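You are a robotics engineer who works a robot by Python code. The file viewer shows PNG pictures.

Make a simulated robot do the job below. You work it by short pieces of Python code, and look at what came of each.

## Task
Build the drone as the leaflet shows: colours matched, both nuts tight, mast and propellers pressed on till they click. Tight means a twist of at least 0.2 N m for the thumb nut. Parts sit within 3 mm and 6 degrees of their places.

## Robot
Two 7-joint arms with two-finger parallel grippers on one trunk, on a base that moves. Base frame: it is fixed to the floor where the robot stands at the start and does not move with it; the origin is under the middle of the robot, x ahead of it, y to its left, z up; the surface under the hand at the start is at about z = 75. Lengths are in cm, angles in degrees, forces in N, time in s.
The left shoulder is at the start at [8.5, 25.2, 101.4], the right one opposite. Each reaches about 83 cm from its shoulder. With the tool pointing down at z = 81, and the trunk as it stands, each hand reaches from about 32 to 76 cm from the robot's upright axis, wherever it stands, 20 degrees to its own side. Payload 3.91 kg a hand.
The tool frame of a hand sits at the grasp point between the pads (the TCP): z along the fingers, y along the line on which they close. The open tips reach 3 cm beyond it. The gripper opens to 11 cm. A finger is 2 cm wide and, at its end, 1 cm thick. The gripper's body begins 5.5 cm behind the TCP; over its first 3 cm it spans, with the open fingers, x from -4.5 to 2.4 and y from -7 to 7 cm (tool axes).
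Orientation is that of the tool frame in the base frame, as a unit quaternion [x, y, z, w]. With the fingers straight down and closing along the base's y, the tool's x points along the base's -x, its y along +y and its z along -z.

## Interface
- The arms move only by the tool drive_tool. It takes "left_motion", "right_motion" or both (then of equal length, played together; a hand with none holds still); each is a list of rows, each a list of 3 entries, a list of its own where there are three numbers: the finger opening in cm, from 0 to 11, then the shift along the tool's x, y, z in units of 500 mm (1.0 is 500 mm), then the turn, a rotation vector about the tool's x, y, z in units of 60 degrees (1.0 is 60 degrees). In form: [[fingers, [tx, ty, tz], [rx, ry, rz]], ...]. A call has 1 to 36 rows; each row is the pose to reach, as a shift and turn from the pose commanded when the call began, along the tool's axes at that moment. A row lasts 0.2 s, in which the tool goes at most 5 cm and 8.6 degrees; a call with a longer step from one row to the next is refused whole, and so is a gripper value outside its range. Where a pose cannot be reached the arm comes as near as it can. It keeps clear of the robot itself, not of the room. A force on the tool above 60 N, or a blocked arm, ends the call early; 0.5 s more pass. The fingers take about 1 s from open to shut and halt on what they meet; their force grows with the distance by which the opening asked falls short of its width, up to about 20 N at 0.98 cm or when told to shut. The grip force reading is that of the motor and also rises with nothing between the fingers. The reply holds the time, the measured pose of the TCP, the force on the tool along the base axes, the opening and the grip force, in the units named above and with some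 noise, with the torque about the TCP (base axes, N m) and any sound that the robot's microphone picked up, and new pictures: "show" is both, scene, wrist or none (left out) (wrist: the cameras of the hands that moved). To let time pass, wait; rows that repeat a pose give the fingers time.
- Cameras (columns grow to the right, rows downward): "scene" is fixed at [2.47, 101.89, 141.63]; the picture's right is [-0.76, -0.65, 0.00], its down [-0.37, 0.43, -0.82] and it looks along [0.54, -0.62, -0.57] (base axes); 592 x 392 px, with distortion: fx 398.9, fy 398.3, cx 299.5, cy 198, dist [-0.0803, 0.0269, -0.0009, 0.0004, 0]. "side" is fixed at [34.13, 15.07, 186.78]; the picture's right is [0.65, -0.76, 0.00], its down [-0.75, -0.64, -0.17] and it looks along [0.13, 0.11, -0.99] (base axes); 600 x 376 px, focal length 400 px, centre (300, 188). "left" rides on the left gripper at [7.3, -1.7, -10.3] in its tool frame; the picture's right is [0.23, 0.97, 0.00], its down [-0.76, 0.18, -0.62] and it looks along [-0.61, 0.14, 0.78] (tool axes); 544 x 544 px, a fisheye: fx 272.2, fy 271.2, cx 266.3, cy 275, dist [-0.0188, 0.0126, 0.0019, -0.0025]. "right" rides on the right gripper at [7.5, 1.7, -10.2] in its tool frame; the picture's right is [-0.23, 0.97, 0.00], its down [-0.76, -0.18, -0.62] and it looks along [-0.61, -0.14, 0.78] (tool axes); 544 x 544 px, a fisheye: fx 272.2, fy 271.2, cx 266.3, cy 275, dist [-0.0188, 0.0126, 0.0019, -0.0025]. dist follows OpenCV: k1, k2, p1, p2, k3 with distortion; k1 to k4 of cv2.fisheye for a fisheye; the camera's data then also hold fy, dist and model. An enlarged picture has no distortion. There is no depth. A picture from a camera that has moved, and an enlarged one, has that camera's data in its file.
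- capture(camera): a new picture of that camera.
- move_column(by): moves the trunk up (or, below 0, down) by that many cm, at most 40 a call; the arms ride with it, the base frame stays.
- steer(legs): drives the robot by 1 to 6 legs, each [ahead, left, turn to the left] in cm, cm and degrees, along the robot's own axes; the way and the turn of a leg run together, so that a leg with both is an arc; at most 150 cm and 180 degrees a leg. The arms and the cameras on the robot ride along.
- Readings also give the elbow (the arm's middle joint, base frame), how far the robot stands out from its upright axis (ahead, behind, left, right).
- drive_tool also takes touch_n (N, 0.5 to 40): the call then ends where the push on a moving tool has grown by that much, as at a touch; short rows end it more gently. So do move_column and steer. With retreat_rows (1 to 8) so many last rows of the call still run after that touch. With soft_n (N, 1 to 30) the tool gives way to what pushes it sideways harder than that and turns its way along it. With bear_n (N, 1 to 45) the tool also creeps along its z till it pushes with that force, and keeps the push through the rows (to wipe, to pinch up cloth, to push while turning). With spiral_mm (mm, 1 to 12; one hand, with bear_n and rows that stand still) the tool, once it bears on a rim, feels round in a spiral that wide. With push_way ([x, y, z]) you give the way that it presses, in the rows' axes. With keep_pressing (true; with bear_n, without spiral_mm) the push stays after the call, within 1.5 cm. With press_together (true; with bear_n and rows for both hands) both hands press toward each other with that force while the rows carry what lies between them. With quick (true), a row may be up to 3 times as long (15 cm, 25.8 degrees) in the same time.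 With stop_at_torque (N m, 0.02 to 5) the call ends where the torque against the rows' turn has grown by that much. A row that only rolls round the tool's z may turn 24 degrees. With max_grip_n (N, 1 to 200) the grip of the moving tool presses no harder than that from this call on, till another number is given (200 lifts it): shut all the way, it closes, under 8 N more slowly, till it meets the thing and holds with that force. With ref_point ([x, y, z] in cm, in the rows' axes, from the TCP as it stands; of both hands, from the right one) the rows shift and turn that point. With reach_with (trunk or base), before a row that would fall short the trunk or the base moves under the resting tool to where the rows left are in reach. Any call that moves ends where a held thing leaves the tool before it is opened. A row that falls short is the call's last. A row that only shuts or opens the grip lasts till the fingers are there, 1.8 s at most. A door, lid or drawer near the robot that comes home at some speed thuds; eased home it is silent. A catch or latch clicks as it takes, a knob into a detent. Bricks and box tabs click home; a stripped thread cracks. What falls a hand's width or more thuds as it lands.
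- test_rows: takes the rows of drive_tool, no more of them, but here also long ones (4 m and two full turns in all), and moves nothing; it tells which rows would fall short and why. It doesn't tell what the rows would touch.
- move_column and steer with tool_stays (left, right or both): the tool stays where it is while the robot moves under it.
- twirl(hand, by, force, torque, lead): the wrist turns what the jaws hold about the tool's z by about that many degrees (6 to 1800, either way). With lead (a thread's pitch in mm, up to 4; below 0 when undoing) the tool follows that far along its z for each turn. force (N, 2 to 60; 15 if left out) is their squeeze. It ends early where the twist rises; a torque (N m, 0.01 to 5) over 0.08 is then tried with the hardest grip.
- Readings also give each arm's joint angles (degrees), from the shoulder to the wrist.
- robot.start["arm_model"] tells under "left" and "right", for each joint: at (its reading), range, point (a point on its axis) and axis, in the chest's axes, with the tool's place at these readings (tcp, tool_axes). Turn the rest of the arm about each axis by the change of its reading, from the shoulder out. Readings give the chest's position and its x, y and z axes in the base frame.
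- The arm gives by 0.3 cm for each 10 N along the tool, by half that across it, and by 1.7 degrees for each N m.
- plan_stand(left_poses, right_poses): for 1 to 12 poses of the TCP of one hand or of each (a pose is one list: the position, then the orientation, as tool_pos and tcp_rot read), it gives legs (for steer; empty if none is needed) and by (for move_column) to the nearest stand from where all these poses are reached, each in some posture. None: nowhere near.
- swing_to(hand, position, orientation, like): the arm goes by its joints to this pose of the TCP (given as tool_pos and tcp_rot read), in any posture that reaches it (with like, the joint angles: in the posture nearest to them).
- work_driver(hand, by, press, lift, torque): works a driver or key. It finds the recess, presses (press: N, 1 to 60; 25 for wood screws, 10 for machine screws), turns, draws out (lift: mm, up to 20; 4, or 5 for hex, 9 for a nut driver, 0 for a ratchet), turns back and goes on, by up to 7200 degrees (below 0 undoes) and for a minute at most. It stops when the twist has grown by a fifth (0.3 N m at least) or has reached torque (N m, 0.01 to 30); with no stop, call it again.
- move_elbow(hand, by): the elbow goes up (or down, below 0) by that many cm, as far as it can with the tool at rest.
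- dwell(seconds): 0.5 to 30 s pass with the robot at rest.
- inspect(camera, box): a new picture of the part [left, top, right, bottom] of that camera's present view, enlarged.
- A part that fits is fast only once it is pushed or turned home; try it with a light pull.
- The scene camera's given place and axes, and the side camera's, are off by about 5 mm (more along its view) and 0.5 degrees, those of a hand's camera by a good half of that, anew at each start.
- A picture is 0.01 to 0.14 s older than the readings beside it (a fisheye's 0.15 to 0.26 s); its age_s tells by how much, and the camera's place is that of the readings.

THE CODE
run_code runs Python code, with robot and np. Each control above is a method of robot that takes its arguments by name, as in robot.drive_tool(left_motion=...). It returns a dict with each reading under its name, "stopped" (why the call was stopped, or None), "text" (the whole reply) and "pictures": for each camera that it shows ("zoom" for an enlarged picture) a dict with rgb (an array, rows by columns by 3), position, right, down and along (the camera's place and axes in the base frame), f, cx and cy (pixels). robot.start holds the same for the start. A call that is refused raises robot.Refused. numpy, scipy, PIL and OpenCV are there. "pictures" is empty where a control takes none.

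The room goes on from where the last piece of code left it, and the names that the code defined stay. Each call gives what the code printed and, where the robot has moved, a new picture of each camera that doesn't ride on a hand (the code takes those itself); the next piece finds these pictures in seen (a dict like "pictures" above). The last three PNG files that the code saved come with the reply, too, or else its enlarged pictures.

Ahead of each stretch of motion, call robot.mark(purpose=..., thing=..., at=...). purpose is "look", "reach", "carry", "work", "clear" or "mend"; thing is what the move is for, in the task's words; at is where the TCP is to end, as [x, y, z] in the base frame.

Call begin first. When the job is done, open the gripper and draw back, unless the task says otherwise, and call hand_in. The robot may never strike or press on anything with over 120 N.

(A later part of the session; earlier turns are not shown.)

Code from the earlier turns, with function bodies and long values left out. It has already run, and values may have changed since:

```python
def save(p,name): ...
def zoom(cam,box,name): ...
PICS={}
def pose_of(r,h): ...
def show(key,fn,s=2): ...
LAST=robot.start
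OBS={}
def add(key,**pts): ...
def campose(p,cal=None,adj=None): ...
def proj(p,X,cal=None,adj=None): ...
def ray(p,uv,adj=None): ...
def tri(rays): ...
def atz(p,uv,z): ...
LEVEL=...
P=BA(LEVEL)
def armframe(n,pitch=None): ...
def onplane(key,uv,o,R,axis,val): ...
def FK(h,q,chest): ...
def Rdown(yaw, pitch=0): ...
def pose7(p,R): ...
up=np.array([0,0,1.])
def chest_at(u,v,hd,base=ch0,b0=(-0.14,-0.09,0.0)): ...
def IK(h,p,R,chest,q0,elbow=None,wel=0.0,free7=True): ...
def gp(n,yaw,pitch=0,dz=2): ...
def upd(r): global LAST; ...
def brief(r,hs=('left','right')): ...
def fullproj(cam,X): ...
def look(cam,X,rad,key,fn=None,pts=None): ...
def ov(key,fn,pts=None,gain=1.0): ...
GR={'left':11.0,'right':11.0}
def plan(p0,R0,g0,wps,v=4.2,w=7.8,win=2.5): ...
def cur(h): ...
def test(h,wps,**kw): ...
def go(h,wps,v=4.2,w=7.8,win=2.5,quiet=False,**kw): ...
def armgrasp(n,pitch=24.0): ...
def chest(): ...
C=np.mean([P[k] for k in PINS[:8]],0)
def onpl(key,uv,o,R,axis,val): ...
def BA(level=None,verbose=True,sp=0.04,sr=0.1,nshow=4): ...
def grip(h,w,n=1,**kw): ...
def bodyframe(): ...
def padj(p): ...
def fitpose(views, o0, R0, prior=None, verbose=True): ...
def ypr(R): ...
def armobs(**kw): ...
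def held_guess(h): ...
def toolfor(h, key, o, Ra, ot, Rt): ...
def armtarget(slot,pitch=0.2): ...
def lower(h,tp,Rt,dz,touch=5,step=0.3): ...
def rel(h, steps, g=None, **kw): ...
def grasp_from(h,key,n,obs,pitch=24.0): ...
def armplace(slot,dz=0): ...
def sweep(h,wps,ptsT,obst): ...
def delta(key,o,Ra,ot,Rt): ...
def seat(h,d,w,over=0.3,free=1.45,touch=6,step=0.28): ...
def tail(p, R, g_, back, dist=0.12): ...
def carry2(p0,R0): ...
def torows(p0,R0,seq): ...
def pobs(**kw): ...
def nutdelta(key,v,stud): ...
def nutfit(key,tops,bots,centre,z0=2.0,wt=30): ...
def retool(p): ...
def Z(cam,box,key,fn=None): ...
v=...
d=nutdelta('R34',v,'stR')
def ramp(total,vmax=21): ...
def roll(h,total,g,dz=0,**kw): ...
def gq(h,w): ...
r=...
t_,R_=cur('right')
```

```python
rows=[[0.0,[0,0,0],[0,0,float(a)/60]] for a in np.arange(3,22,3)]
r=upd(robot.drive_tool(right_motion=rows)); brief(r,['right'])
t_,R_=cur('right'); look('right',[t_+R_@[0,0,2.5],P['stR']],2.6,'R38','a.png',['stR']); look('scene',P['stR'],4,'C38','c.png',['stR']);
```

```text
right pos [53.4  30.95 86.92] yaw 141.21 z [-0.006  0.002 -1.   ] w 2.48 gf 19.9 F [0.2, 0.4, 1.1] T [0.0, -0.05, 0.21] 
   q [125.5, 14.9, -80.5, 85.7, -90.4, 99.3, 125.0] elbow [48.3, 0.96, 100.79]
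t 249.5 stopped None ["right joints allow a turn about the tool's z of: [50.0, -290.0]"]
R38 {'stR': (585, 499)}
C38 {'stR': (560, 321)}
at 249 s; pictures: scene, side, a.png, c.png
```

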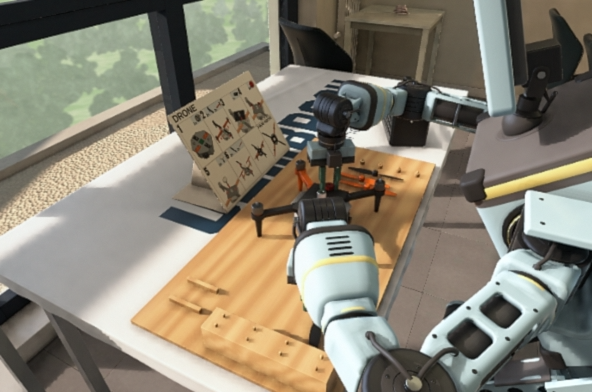

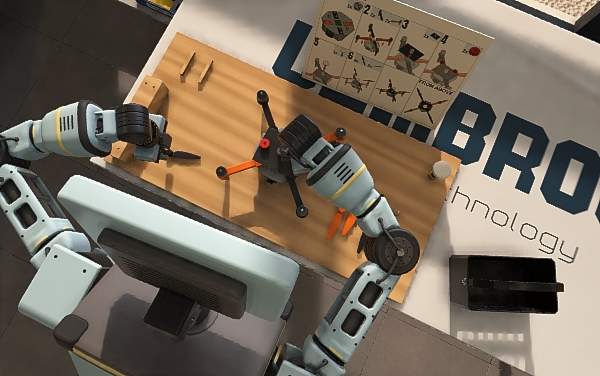

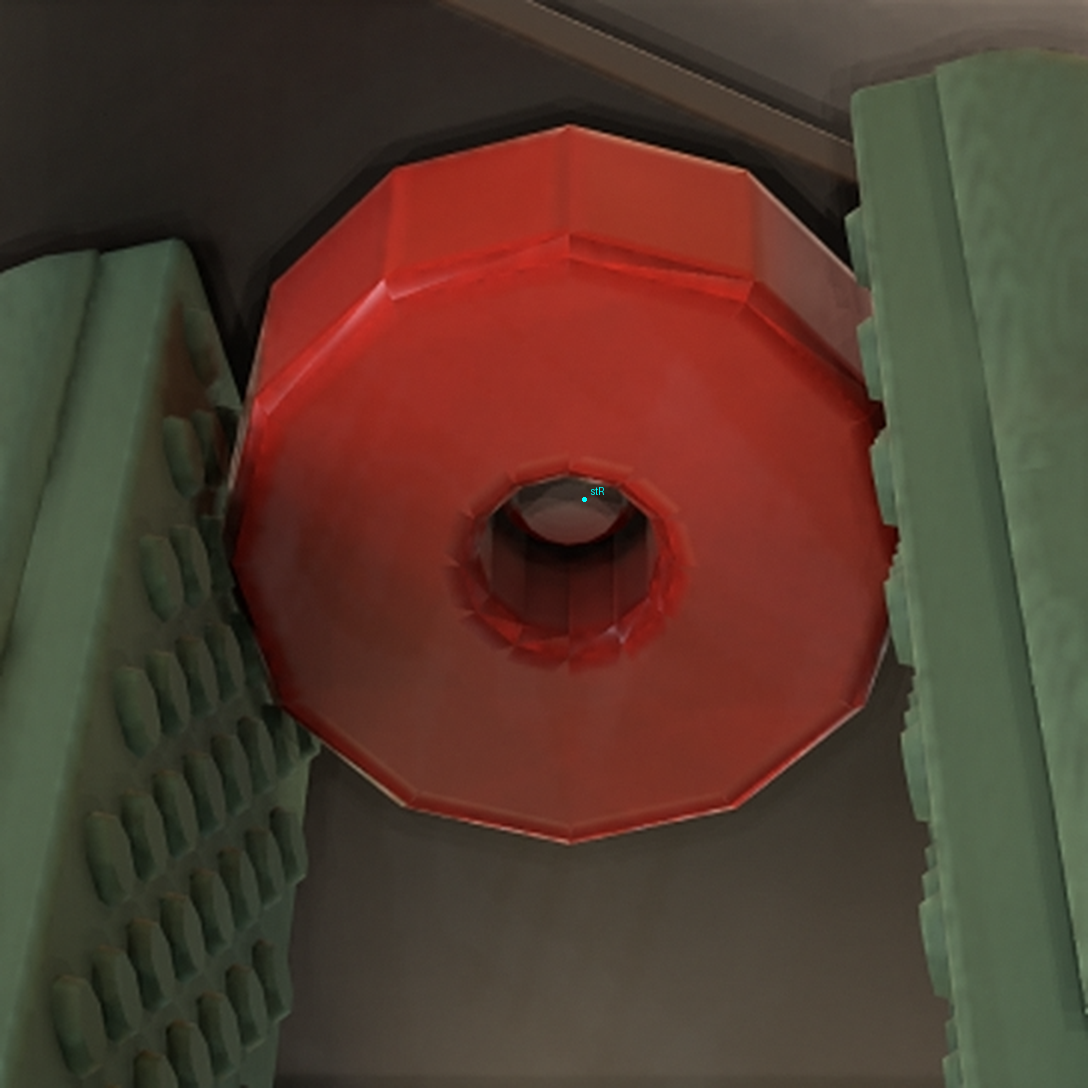

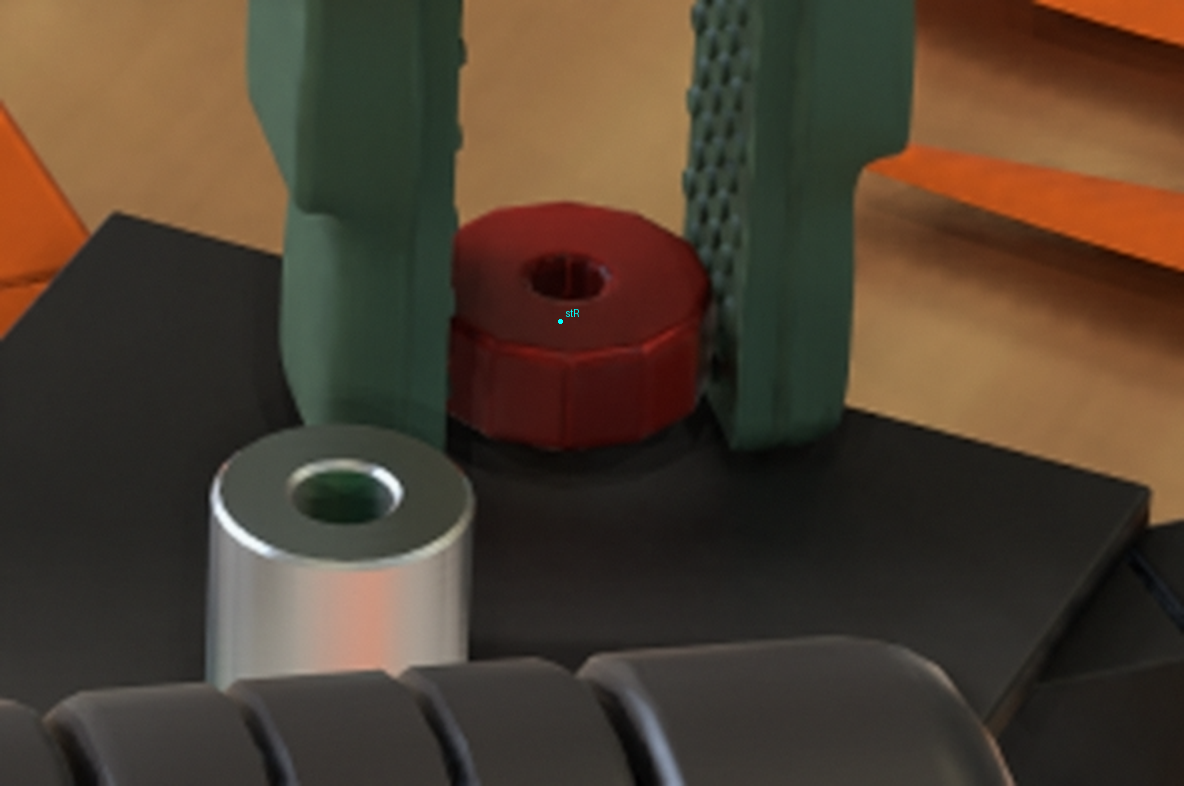

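```python
rows=[[0.0,[0,0,0],[0,0,float(a)/60]] for a in np.arange(3,25,3)]
r=upd(robot.drive_tool(right_motion=rows)); brief(r,['right'])
t_,R_=cur('right'); look('right',[t_+R_@[0,0,2.5],P['stR']],2.6,'R39','a.png',['stR']); look('scene',P['stR'],4,'C39','c.png',['stR']);
```

```text
right pos [53.39 30.98 86.93] yaw 117.07 z [-0.007  0.004 -1.   ] w 2.5 gf 20.1 F [-1.2, 1.1, 0.0] T [0.01, 0.01, 0.21] 
   q [125.3, 14.8, -80.3, 85.6, -90.5, 99.5, 149.0] elbow [48.12, 1.01, 100.87]
t 251.4 stopped None ["right joints allow a turn about the tool's z of: [20.0, -320.0]"]
R39 {'stR': (519, 544)}
C39 {'stR': (560, 321)}
at 251 s; pictures: scene, side, a.png, c.png
```

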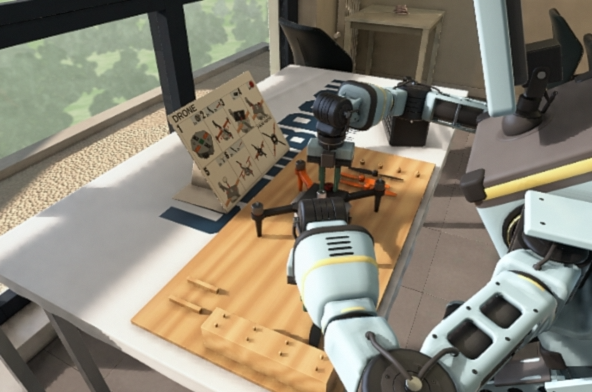

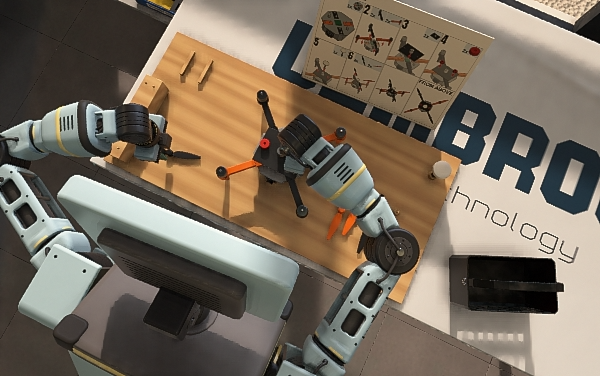

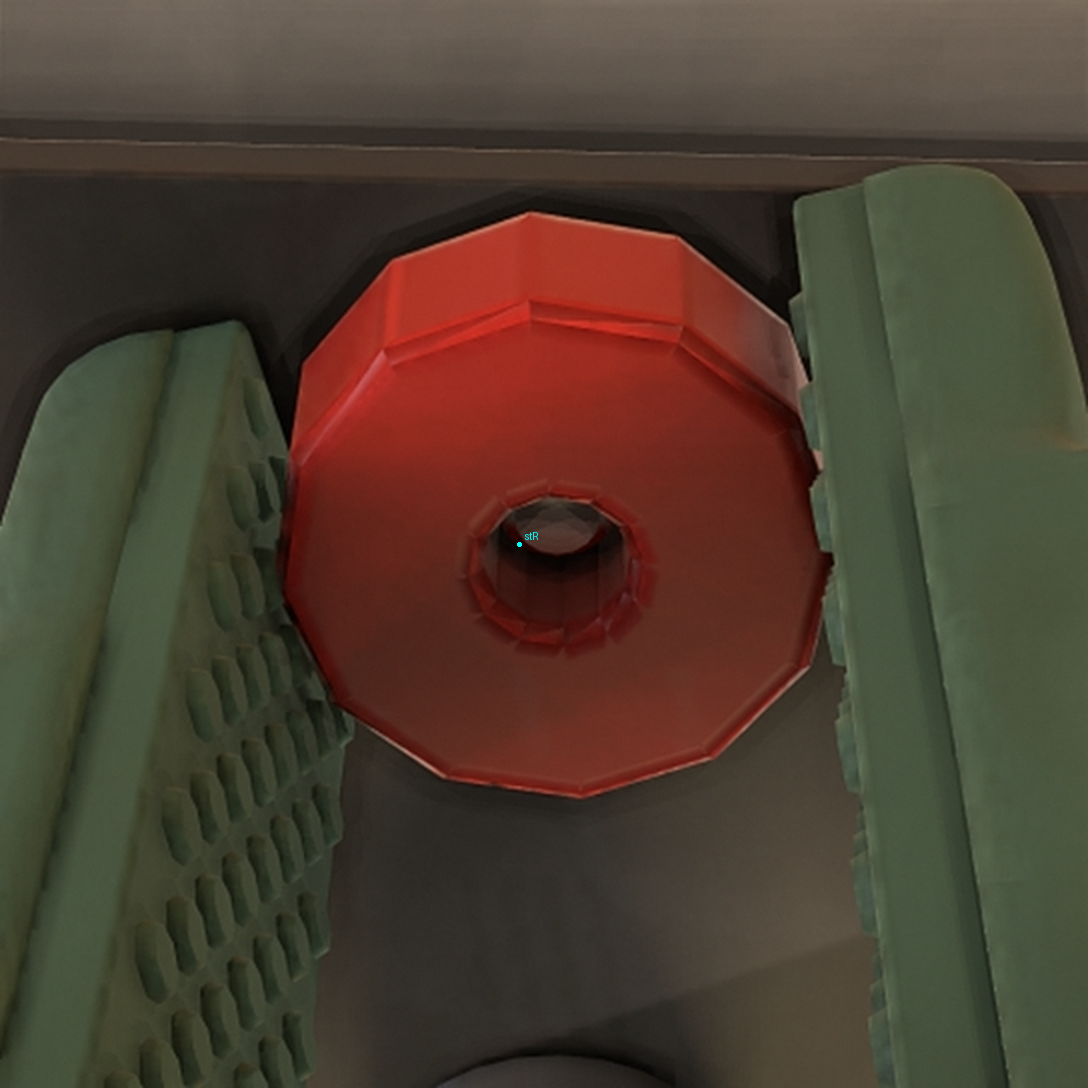

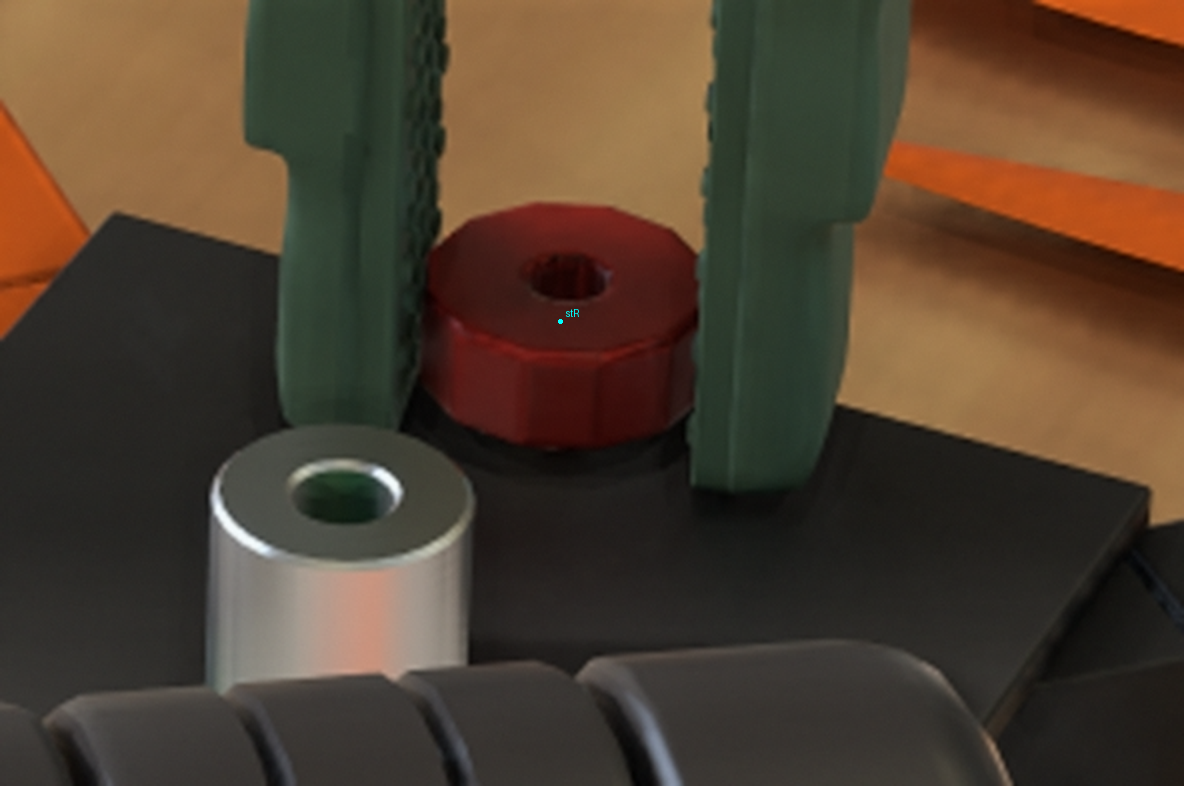

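```python
v=nutfit('R39',{0:(527,301),1:(683,326),4:(811,667),5:(711,758),6:(583,797),7:(445,777),8:(335,704),10:(290,458),11:(383,350)},{0:(531,212),1:(678,237),2:(785,323),11:(391,261),10:(303,366)},(559,570))
lag=15-np.degrees(v[3]); print(lag); back=-(30+lag)
r=gq('right',3.4)
rows=[[3.4,[0,0,0],[0,0,float(a)/60]] for a in (back*0.3,back*0.75,back)]
r=upd(robot.drive_tool(right_motion=rows)); r=grip('right',0)
look('scene',P['stR'],4,'C40','a.png',['stR'])
rows=[[0.0,[0,0,0],[0,0,float(a)/60]] for a in np.arange(3,16,3)]
r=upd(robot.drive_tool(right_motion=rows,stop_at_torque=0.25)); brief(r,['right'])
look('scene',P['stR'],4,'C41','b.png',['stR'])
look('scene',P['mast']-up*4,5,'Cm','c.png',['mast']);
```

```text
nut in tool [ 0.052 -0.027  1.824] [7.993 0.375 1.083] res [ 1. -0.  1. -1.  1. -3.  5. -2.  0. -1. -1. -0. -4. -2. -1. -1. -1.  0. -1.  2.  0.  1.  4.  3. -0.  2. -1.  1. -2.  1.  0.  1.]
7.007285083133953
right pos [53.39 30.94 86.93] yaw 154.12 z [ 0.     0.002 -1.   ] w 2.47 gf 20.0 F [-0.9, 0.5, -1.2] T [-0.02, 0.02, 0.01] 
   q [125.2, 14.9, -80.2, 85.9, -90.8, 99.6, 112.1] elbow [48.19, 1.12, 100.6]
t 253.5 stopped None ["right joints allow a turn about the tool's z of: [60.0, -280.0]"]
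C40 {'stR': (560, 321)}
right pos [53.45 30.93 86.93] yaw 152.34 z [-0.006 -0.001 -1.   ] w 2.47 gf 19.9 F [0.6, -1.0, 0.0] T [0.01, -0.11, -0.03] 
   q [125.2, 14.7, -80.1, 85.4, -90.7, 99.8, 113.5] elbow [48.19, 1.12, 100.6]
t 254.4 stopped stopped in row 3 (right hand): the torque grew by the amount asked; the commanded pose is now the measured one ["right joints allow a turn about the tool's z of: [60.0, -280.0]", 'stopped in row 3 (right hand): the torque grew by the amount asked; the commanded pose is now the measured one']
C41 {'stR': (560, 321)}
Cm {'mast': (597, 26)}
at 254 s; pictures: scene, side, a.png, b.png, c.png
```

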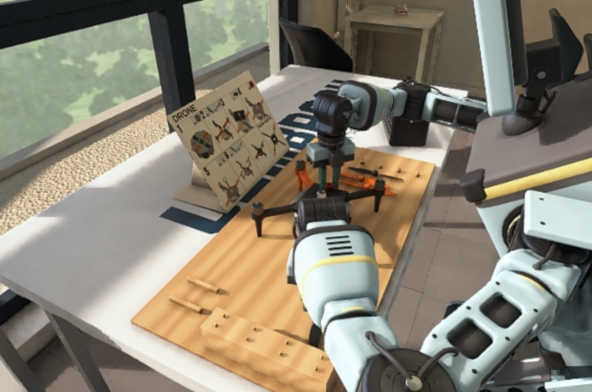

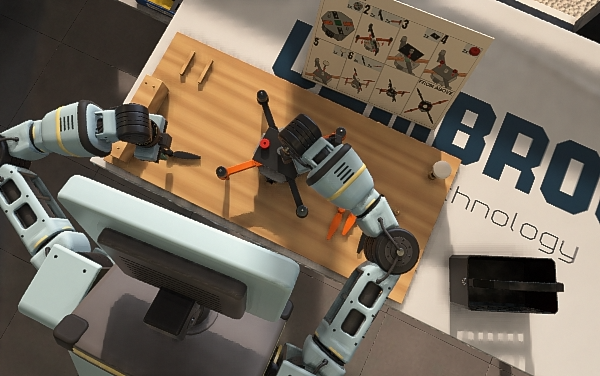

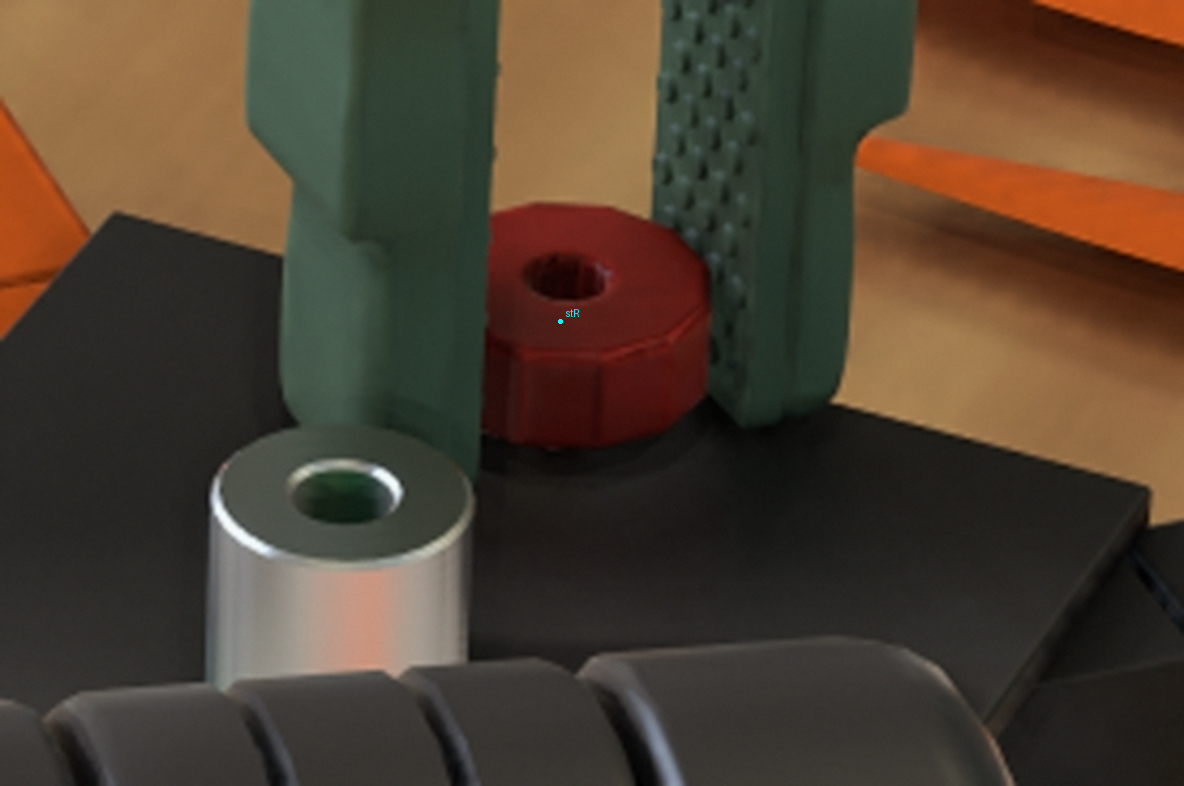

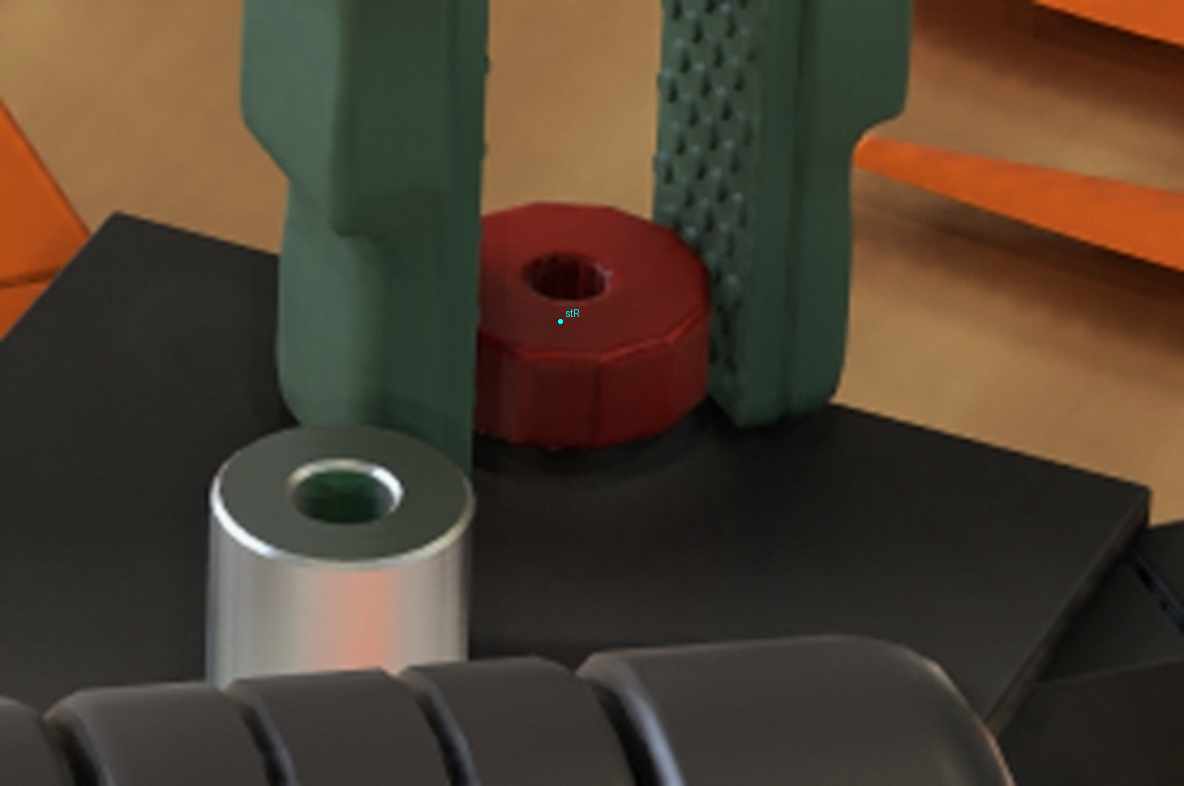

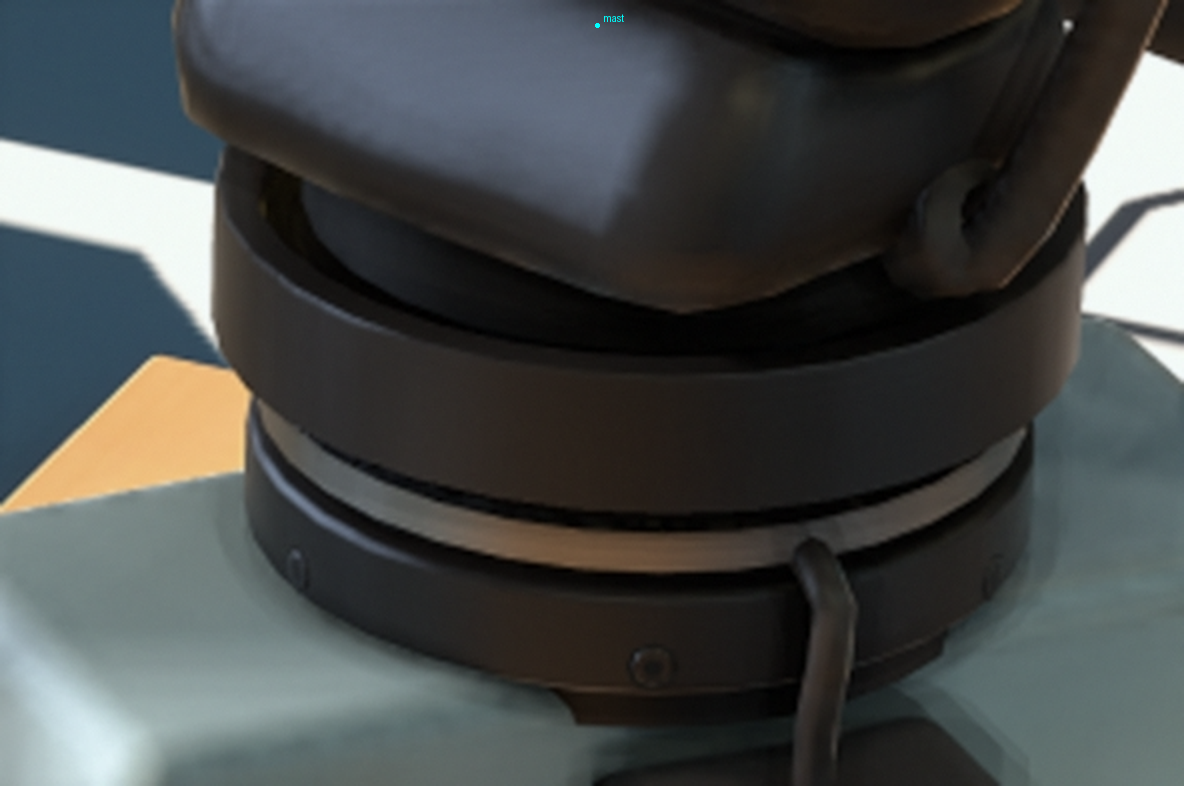

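```python
def zon(key,uv,xy):
    c,d=ray(PICS[key],uv); s=((np.array(xy[:2])-c[:2])@d[:2])/(d[:2]@d[:2]); return c+d*s
print(P['mast'])
for uv in [(514,130),(513,162),(503,369),(503,380),(503,391)]: print(uv,zon('C0a3',uv,P['mast']))
print('dia',np.linalg.norm(atz(PICS['S0a3'],(686,328),P['mast'][2])-atz(PICS['S0a3'],(877,328),P['mast'][2])))
for uv in [(314,595),(309,724),(307,738),(306,765)]: print(uv,zon('Ch',uv,P['mast']))
p0,R0=cur('right'); g=P['mast']+up*1.65; Rg=Rdown(-185)
wps=[(p0+up*4.5,R0,3.6,2.5),(g+[-2,3,6.5],Rdown(-188),6.2)]+tail(g+up*2.6,Rg,6.2,up)+[(g+up*2.6,Rg,6.2)]
t=test('right',wps+[(g,Rg,0),(g+up*11,Rg,0),(P['B2']+up*11,Rg,0),(P['B2']+up*8,Rg,0)])
if 'every row' in t['text']:
    robot.mark(purpose='clear',thing='thumb nut (right)',at=[float(x) for x in p0+up*4.5])
    r=gq('right',3.5)
    robot.mark(purpose='reach',thing='mast',at=[float(x) for x in g])
    r=go('right',wps)
    look('right',[P['mast'],P['mast']-up*8],3,'R42','a.png',['mast'])
    look('scene',P['mast']-up*3,6,'C42','b.png',['mast'])
    look('side',C,9,'S42','c.png',['stL','stR','B2','r2','o3','o4','o5','o6'])
```

```text
[76.2    0.93  84.371]
(514, 130) [76.179  0.914 84.362]
(513, 162) [76.167  0.906 83.548]
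(503, 369) [76.16   0.901 78.139]
(503, 380) [76.15   0.893 77.845]
(503, 391) [76.139  0.885 77.551]
dia 4.805780485666042
(314, 595) [76.196  0.927 84.314]
(309, 724) [76.145  0.89  78.14 ]
(307, 738) [76.192  0.924 77.448]
(306, 765) [76.179  0.915 76.108]
30 rows: every row is in reach
right pos [76.14  1.01 88.71] yaw 175.07 z [-0.002 -0.004 -1.   ] w 6.21 gf 0.1 F [-0.6, -0.3, -0.1] T [0.01, 0.02, 0.02] 
   q [129.4, 33.0, -82.2, 44.0, -95.0, 99.5, 31.1] elbow [47.86, -9.49, 102.82]
t 258.2 stopped None ["right joints allow a turn about the tool's z of: [140.0, -200.0]"]
   off aim [-0.06   0.08   0.089] [-0.224  0.124  0.071]
R42 {'mast': (520, 703)}
C42 {'mast': (584, 148)}
S42 {'stL': (273, 242), 'stR': (788, 483), 'B2': (520, 344), 'r2': (968, 284), 'o3': (969, 421), 'o4': (826, 718), 'o6': (207, 684)}
at 258 s; pictures: scene, side, a.png, b.png, c.png
```

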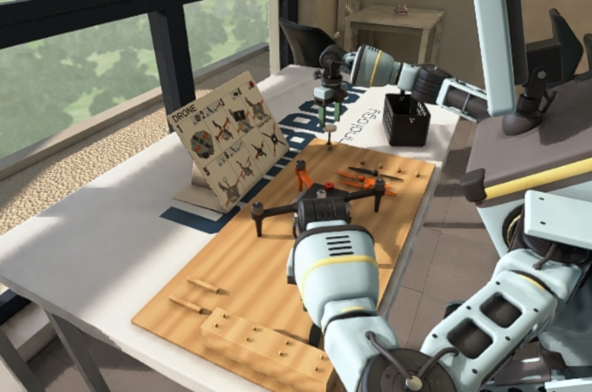

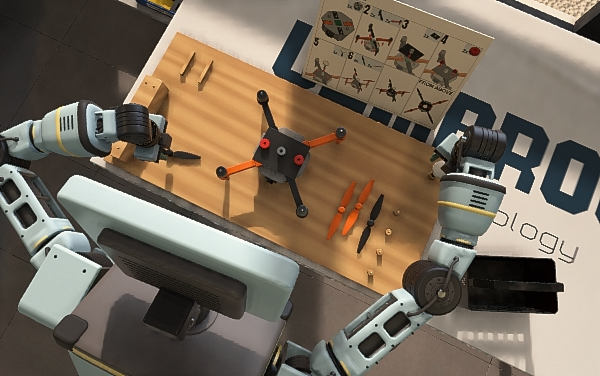

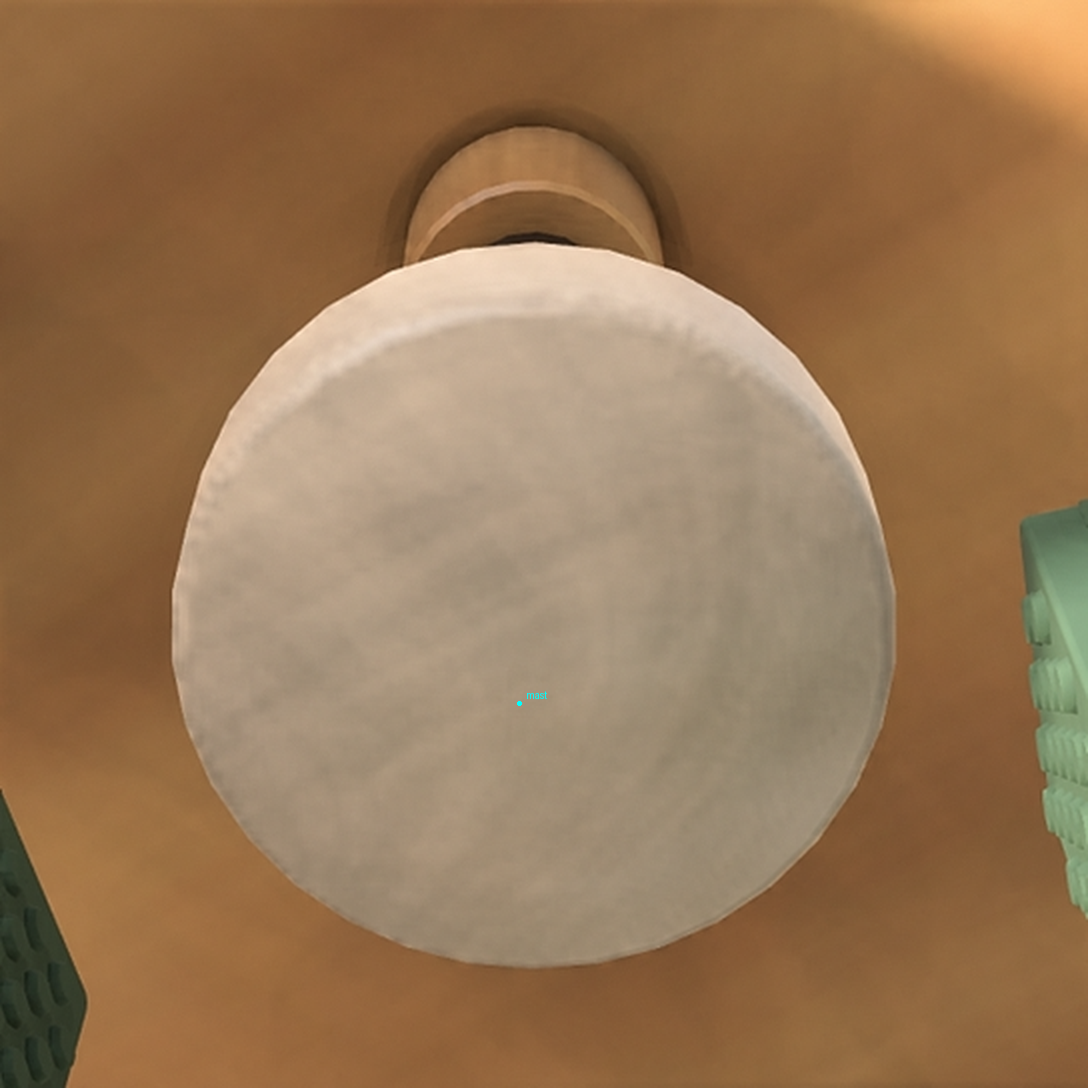

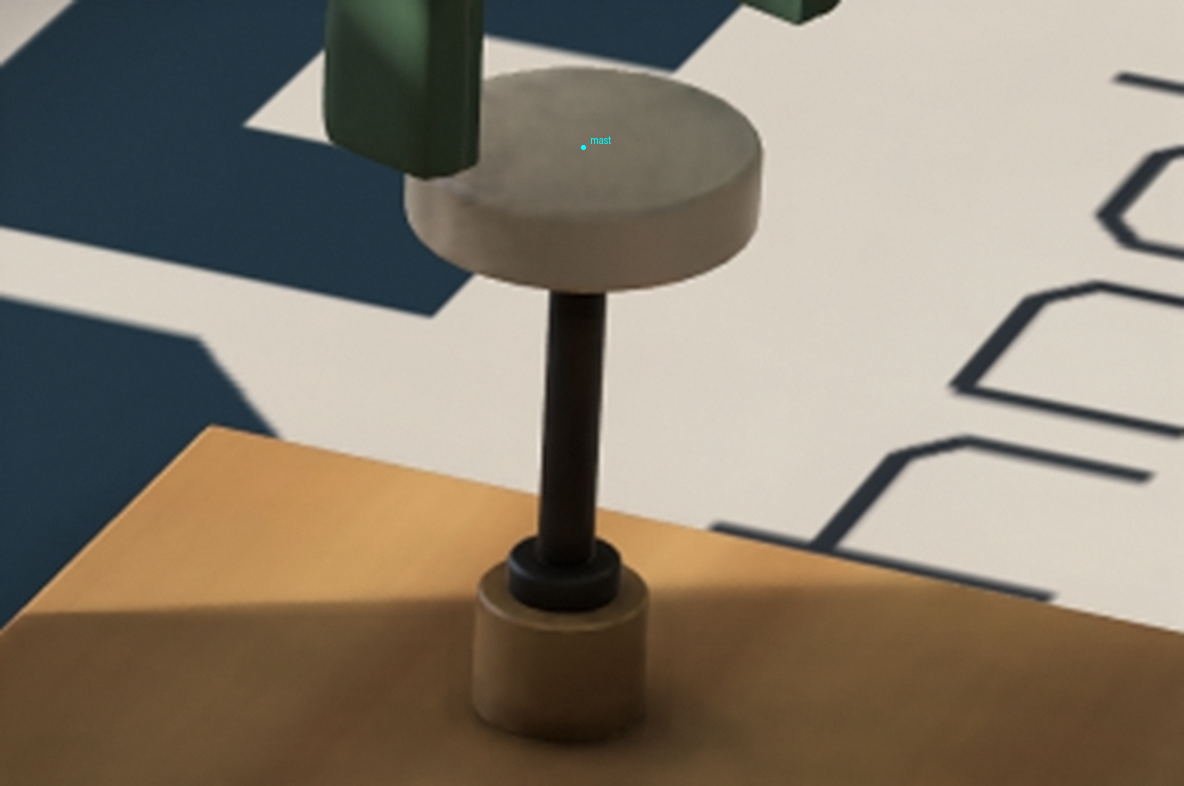

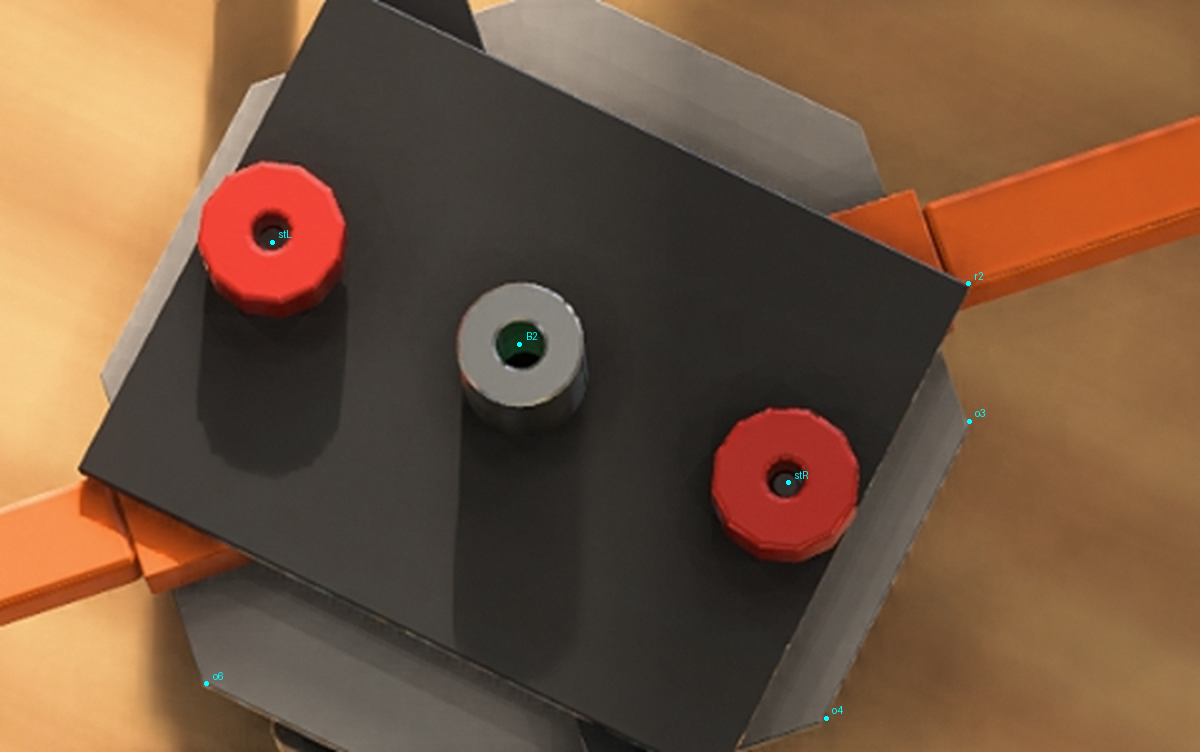

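```python
import inspect as _i
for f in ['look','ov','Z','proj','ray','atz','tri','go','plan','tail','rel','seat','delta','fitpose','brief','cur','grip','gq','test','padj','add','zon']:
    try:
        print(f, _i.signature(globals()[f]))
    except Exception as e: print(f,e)
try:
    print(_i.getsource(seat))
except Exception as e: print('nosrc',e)
print(PICS['R42'].keys())
for k,v in PICS['R42'].items():
    if k!='rgb': print(k,v)
print(PICS['R42']['rgb'].shape)
print(cur('right'))
```

```text
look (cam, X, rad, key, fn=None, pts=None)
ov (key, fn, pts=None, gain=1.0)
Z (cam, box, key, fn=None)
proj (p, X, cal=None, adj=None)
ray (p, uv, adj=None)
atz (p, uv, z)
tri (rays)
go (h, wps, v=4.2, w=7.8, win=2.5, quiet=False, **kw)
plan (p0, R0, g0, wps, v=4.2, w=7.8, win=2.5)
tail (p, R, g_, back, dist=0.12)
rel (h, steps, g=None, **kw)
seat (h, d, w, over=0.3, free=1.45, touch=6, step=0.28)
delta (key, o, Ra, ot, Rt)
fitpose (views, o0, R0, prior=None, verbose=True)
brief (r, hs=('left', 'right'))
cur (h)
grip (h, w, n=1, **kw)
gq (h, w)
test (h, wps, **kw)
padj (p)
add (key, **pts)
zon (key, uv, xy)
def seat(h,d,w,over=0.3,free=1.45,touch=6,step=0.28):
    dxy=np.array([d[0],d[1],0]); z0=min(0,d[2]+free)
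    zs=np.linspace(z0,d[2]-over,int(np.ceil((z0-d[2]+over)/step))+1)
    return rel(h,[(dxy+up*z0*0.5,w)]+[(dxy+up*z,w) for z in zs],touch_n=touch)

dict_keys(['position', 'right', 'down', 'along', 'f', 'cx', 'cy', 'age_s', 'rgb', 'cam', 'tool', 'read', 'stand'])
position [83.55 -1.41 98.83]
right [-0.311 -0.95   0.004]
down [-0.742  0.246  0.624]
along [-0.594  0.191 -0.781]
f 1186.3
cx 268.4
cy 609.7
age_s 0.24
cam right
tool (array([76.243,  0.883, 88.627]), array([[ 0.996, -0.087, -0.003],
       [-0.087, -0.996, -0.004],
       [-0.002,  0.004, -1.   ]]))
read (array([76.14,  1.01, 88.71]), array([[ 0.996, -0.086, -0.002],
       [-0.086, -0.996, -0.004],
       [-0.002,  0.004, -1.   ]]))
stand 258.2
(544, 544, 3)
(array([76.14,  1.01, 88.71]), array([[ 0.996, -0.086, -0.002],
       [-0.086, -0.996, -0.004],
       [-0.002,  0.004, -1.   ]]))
at 258 s; pictures: none, as the robot has not moved
```

```python
def circ(c,r,n=12,pre='c'):
    return {f'{pre}{i}':np.array(c)+r*np.array([np.cos(a),np.sin(a),0]) for i,a in enumerate(np.linspace(0,2*np.pi,n,endpoint=False))}
ov('R42','a.png',{**circ(P['mast'],2.4),'m':P['mast']})
ov('C42','b.png',{**circ(P['mast'],2.4,8),'m':P['mast']})
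ov('S42','c.png',{**circ(P['mast'],2.4,8),'m':P['mast']})
print([k for k in OBS if 'mast' in OBS[k]] if isinstance(OBS,dict) else type(OBS))
```

```text
R42 {'c0': (393, 354), 'c1': (229, 465), 'c2': (156, 633), 'c3': (184, 804), 'c4': (294, 935), 'c5': (453, 1002), 'c6': (625, 994), 'c7': (776, 913), 'c8': (870, 771), 'c9': (876, 596), 'c10': (780, 436), 'c11': (601, 343), 'm': (520, 703)}
C42 {'c0': (443, 99), 'c1': (406, 152), 'c2': (474, 205), 'c3': (607, 224), 'c4': (726, 198), 'c5': (760, 143), 'c6': (691, 92), 'c7': (561, 74), 'm': (584, 148)}
S42 {}
['S0a3', 'C0a3']
at 258 s; pictures: a.png, b.png, c.png
```

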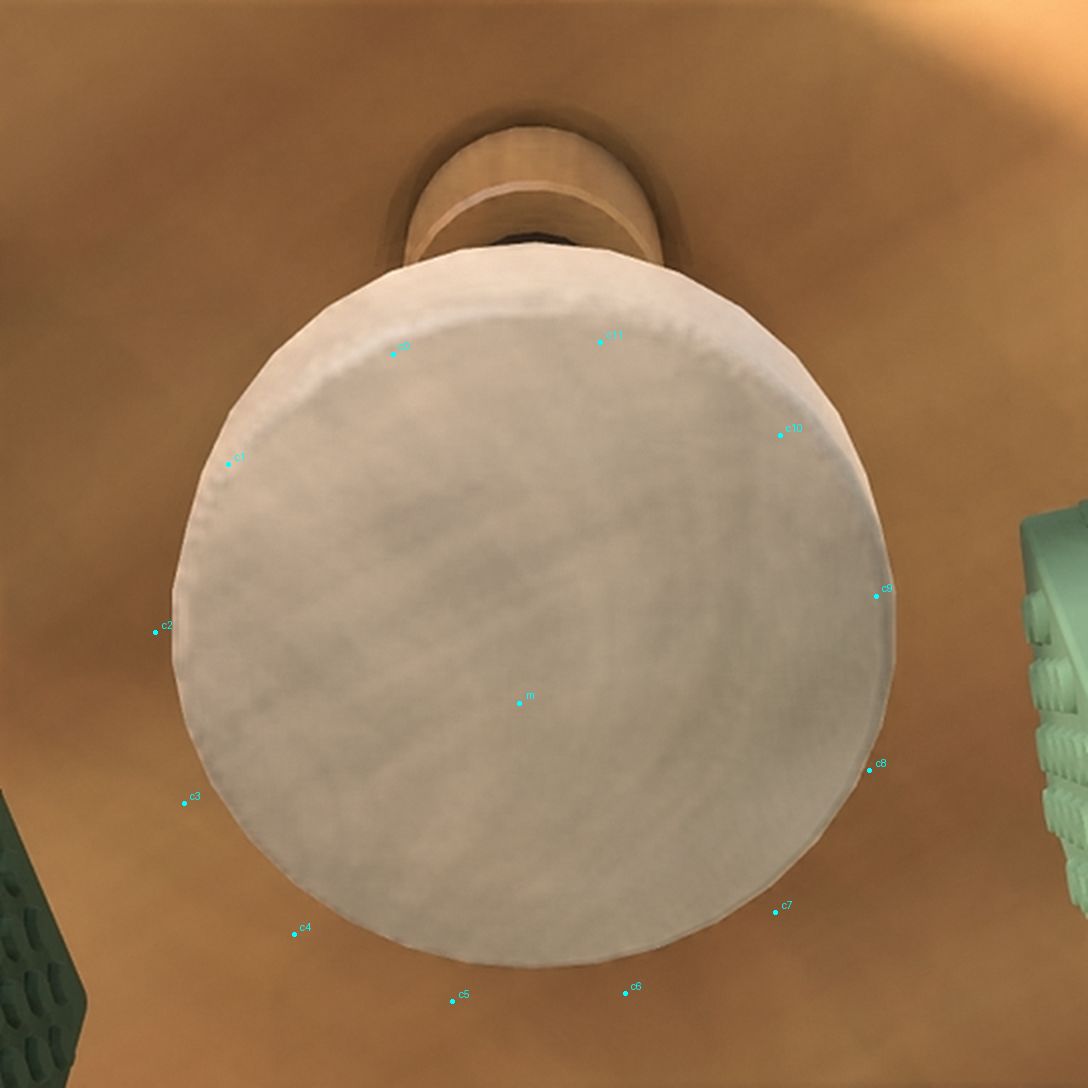

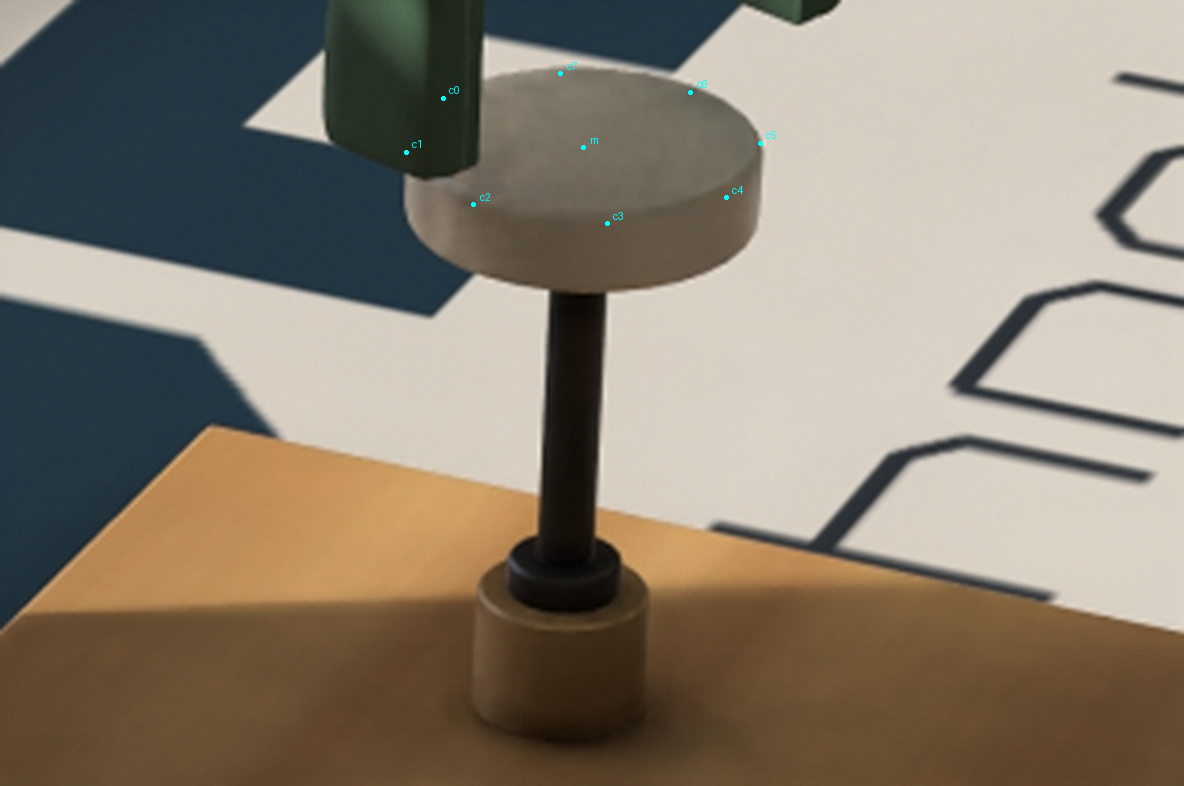

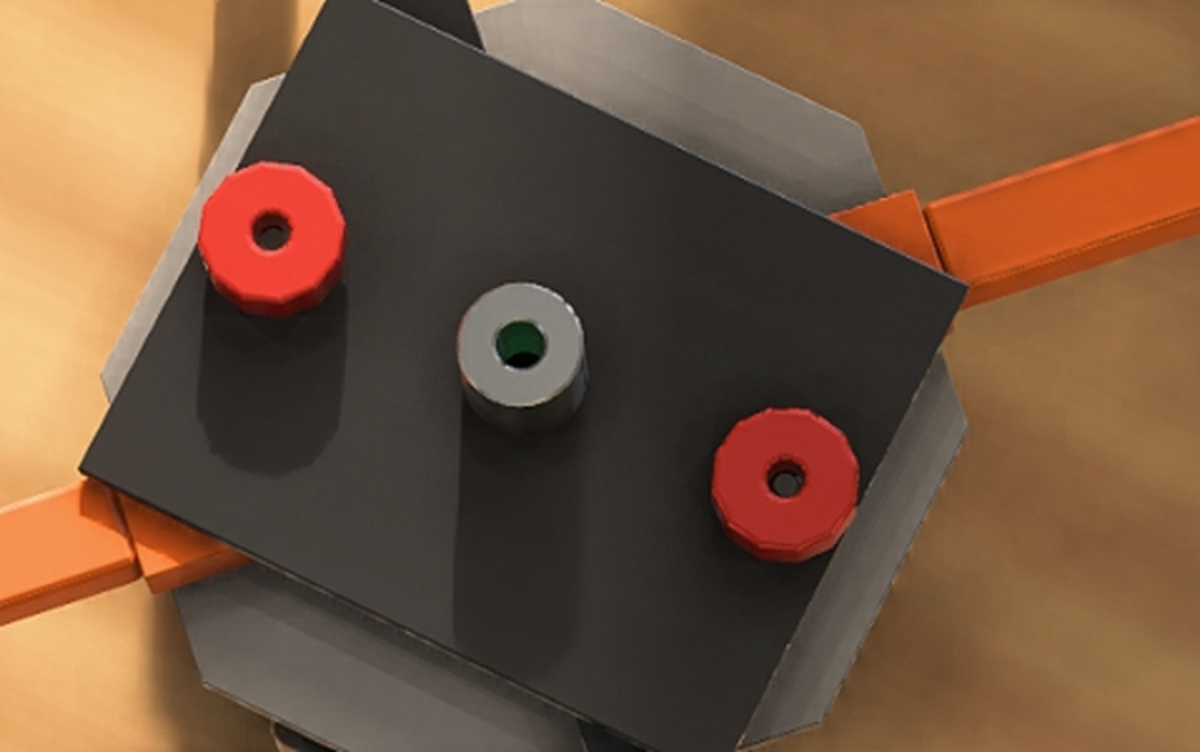

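```python
def fitcirc(key,uvs,z):
    Q=np.array([atz(PICS[key],u,z)[:2] for u in uvs]); A=np.c_[2*Q,np.ones(len(Q))]; s=np.linalg.lstsq(A,(Q**2).sum(1),rcond=None)[0]
    c=s[:2]; r=np.sqrt(s[2]+c@c); return c,r,np.round(np.linalg.norm(Q-c,axis=1)-r,3)
top=[(172,650),(896,640),(534,968),(300,888),(775,888),(199,770),(868,770),(400,946),(670,942)]
bot=[(534,242),(275,352),(795,352),(230,412),(840,412),(395,270),(675,270)]
for z in (84.3,84.37,84.5,84.6): print('top',z,fitcirc('R42',top,z))
for z in (83.2,83.37,83.5): print('bot',z,fitcirc('R42',bot,z))
print('sock base',fitcirc('R42',[(534,126),(460,150),(610,150),(415,215),(652,212)],75.9))
print('sock top',fitcirc('R42',[(534,182),(460,205),(610,205),(412,260),(657,260)],77.5))
print(PICS['R42']['tool'][0], padj(PICS['R42']))
print('scene', [atz(PICS['C42'],u,84.5) for u in [(584,141),(405,150),(762,145)]])
print(proj(PICS['C42'],[[76.2,0.93,84.37],[76.2,0.93,84.5],[76.2,0.93,83.4],[76.2,0.93,78.14],[76.2,0.93,77.5],[76.2,0.93,75.9]]))
```

```text
top 84.3 (array([76.414,  0.762]), np.float64(2.3729063991357235), array([-0.011, -0.013, -0.009, -0.01 ,  0.021,  0.022,  0.013,  0.007, -0.021]))
top 84.37 (array([76.446,  0.751]), np.float64(2.361363556007381), array([-0.011, -0.013, -0.009, -0.01 ,  0.021,  0.022,  0.013,  0.007, -0.021]))
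top 84.5 (array([76.505,  0.731]), np.float64(2.3399268473413954), array([-0.011, -0.013, -0.009, -0.009,  0.021,  0.021,  0.013,  0.007, -0.021]))
top 84.6 (array([76.55 ,  0.716]), np.float64(2.3234370714460297), array([-0.011, -0.013, -0.009, -0.009,  0.021,  0.021,  0.013,  0.007, -0.02 ]))
bot 83.2 (array([76.336,  0.781]), np.float64(2.407069400688169), array([ 0.001,  0.   ,  0.001,  0.   , -0.   , -0.001, -0.   ]))
bot 83.37 (array([76.408,  0.757]), np.float64(2.3806525272878627), array([ 0.001,  0.   ,  0.001,  0.   , -0.   , -0.001, -0.   ]))
bot 83.5 (array([76.464,  0.738]), np.float64(2.3604513888078245), array([ 0.001,  0.   ,  0.001,  0.   , -0.   , -0.001, -0.   ]))
sock base (array([76.453,  0.767]), np.float64(1.1622988248271975), array([-0.008,  0.002,  0.01 ,  0.001, -0.004]))
sock top (array([76.367,  0.788]), np.float64(1.1965469812442913), array([ 0.001, -0.002,  0.002,  0.001, -0.001]))
[76.243  0.883 88.627] None
scene [array([76.158,  0.983, 84.5  ]), array([77.786,  2.806, 84.5  ]), array([74.283, -0.502, 84.5  ])]
[[583.465 147.797]
 [583.91  138.877]
 [580.161 214.047]
 [562.705 564.115]
 [560.632 605.68 ]
 [555.497 708.646]]
at 258 s; pictures: none, as the robot has not moved
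```

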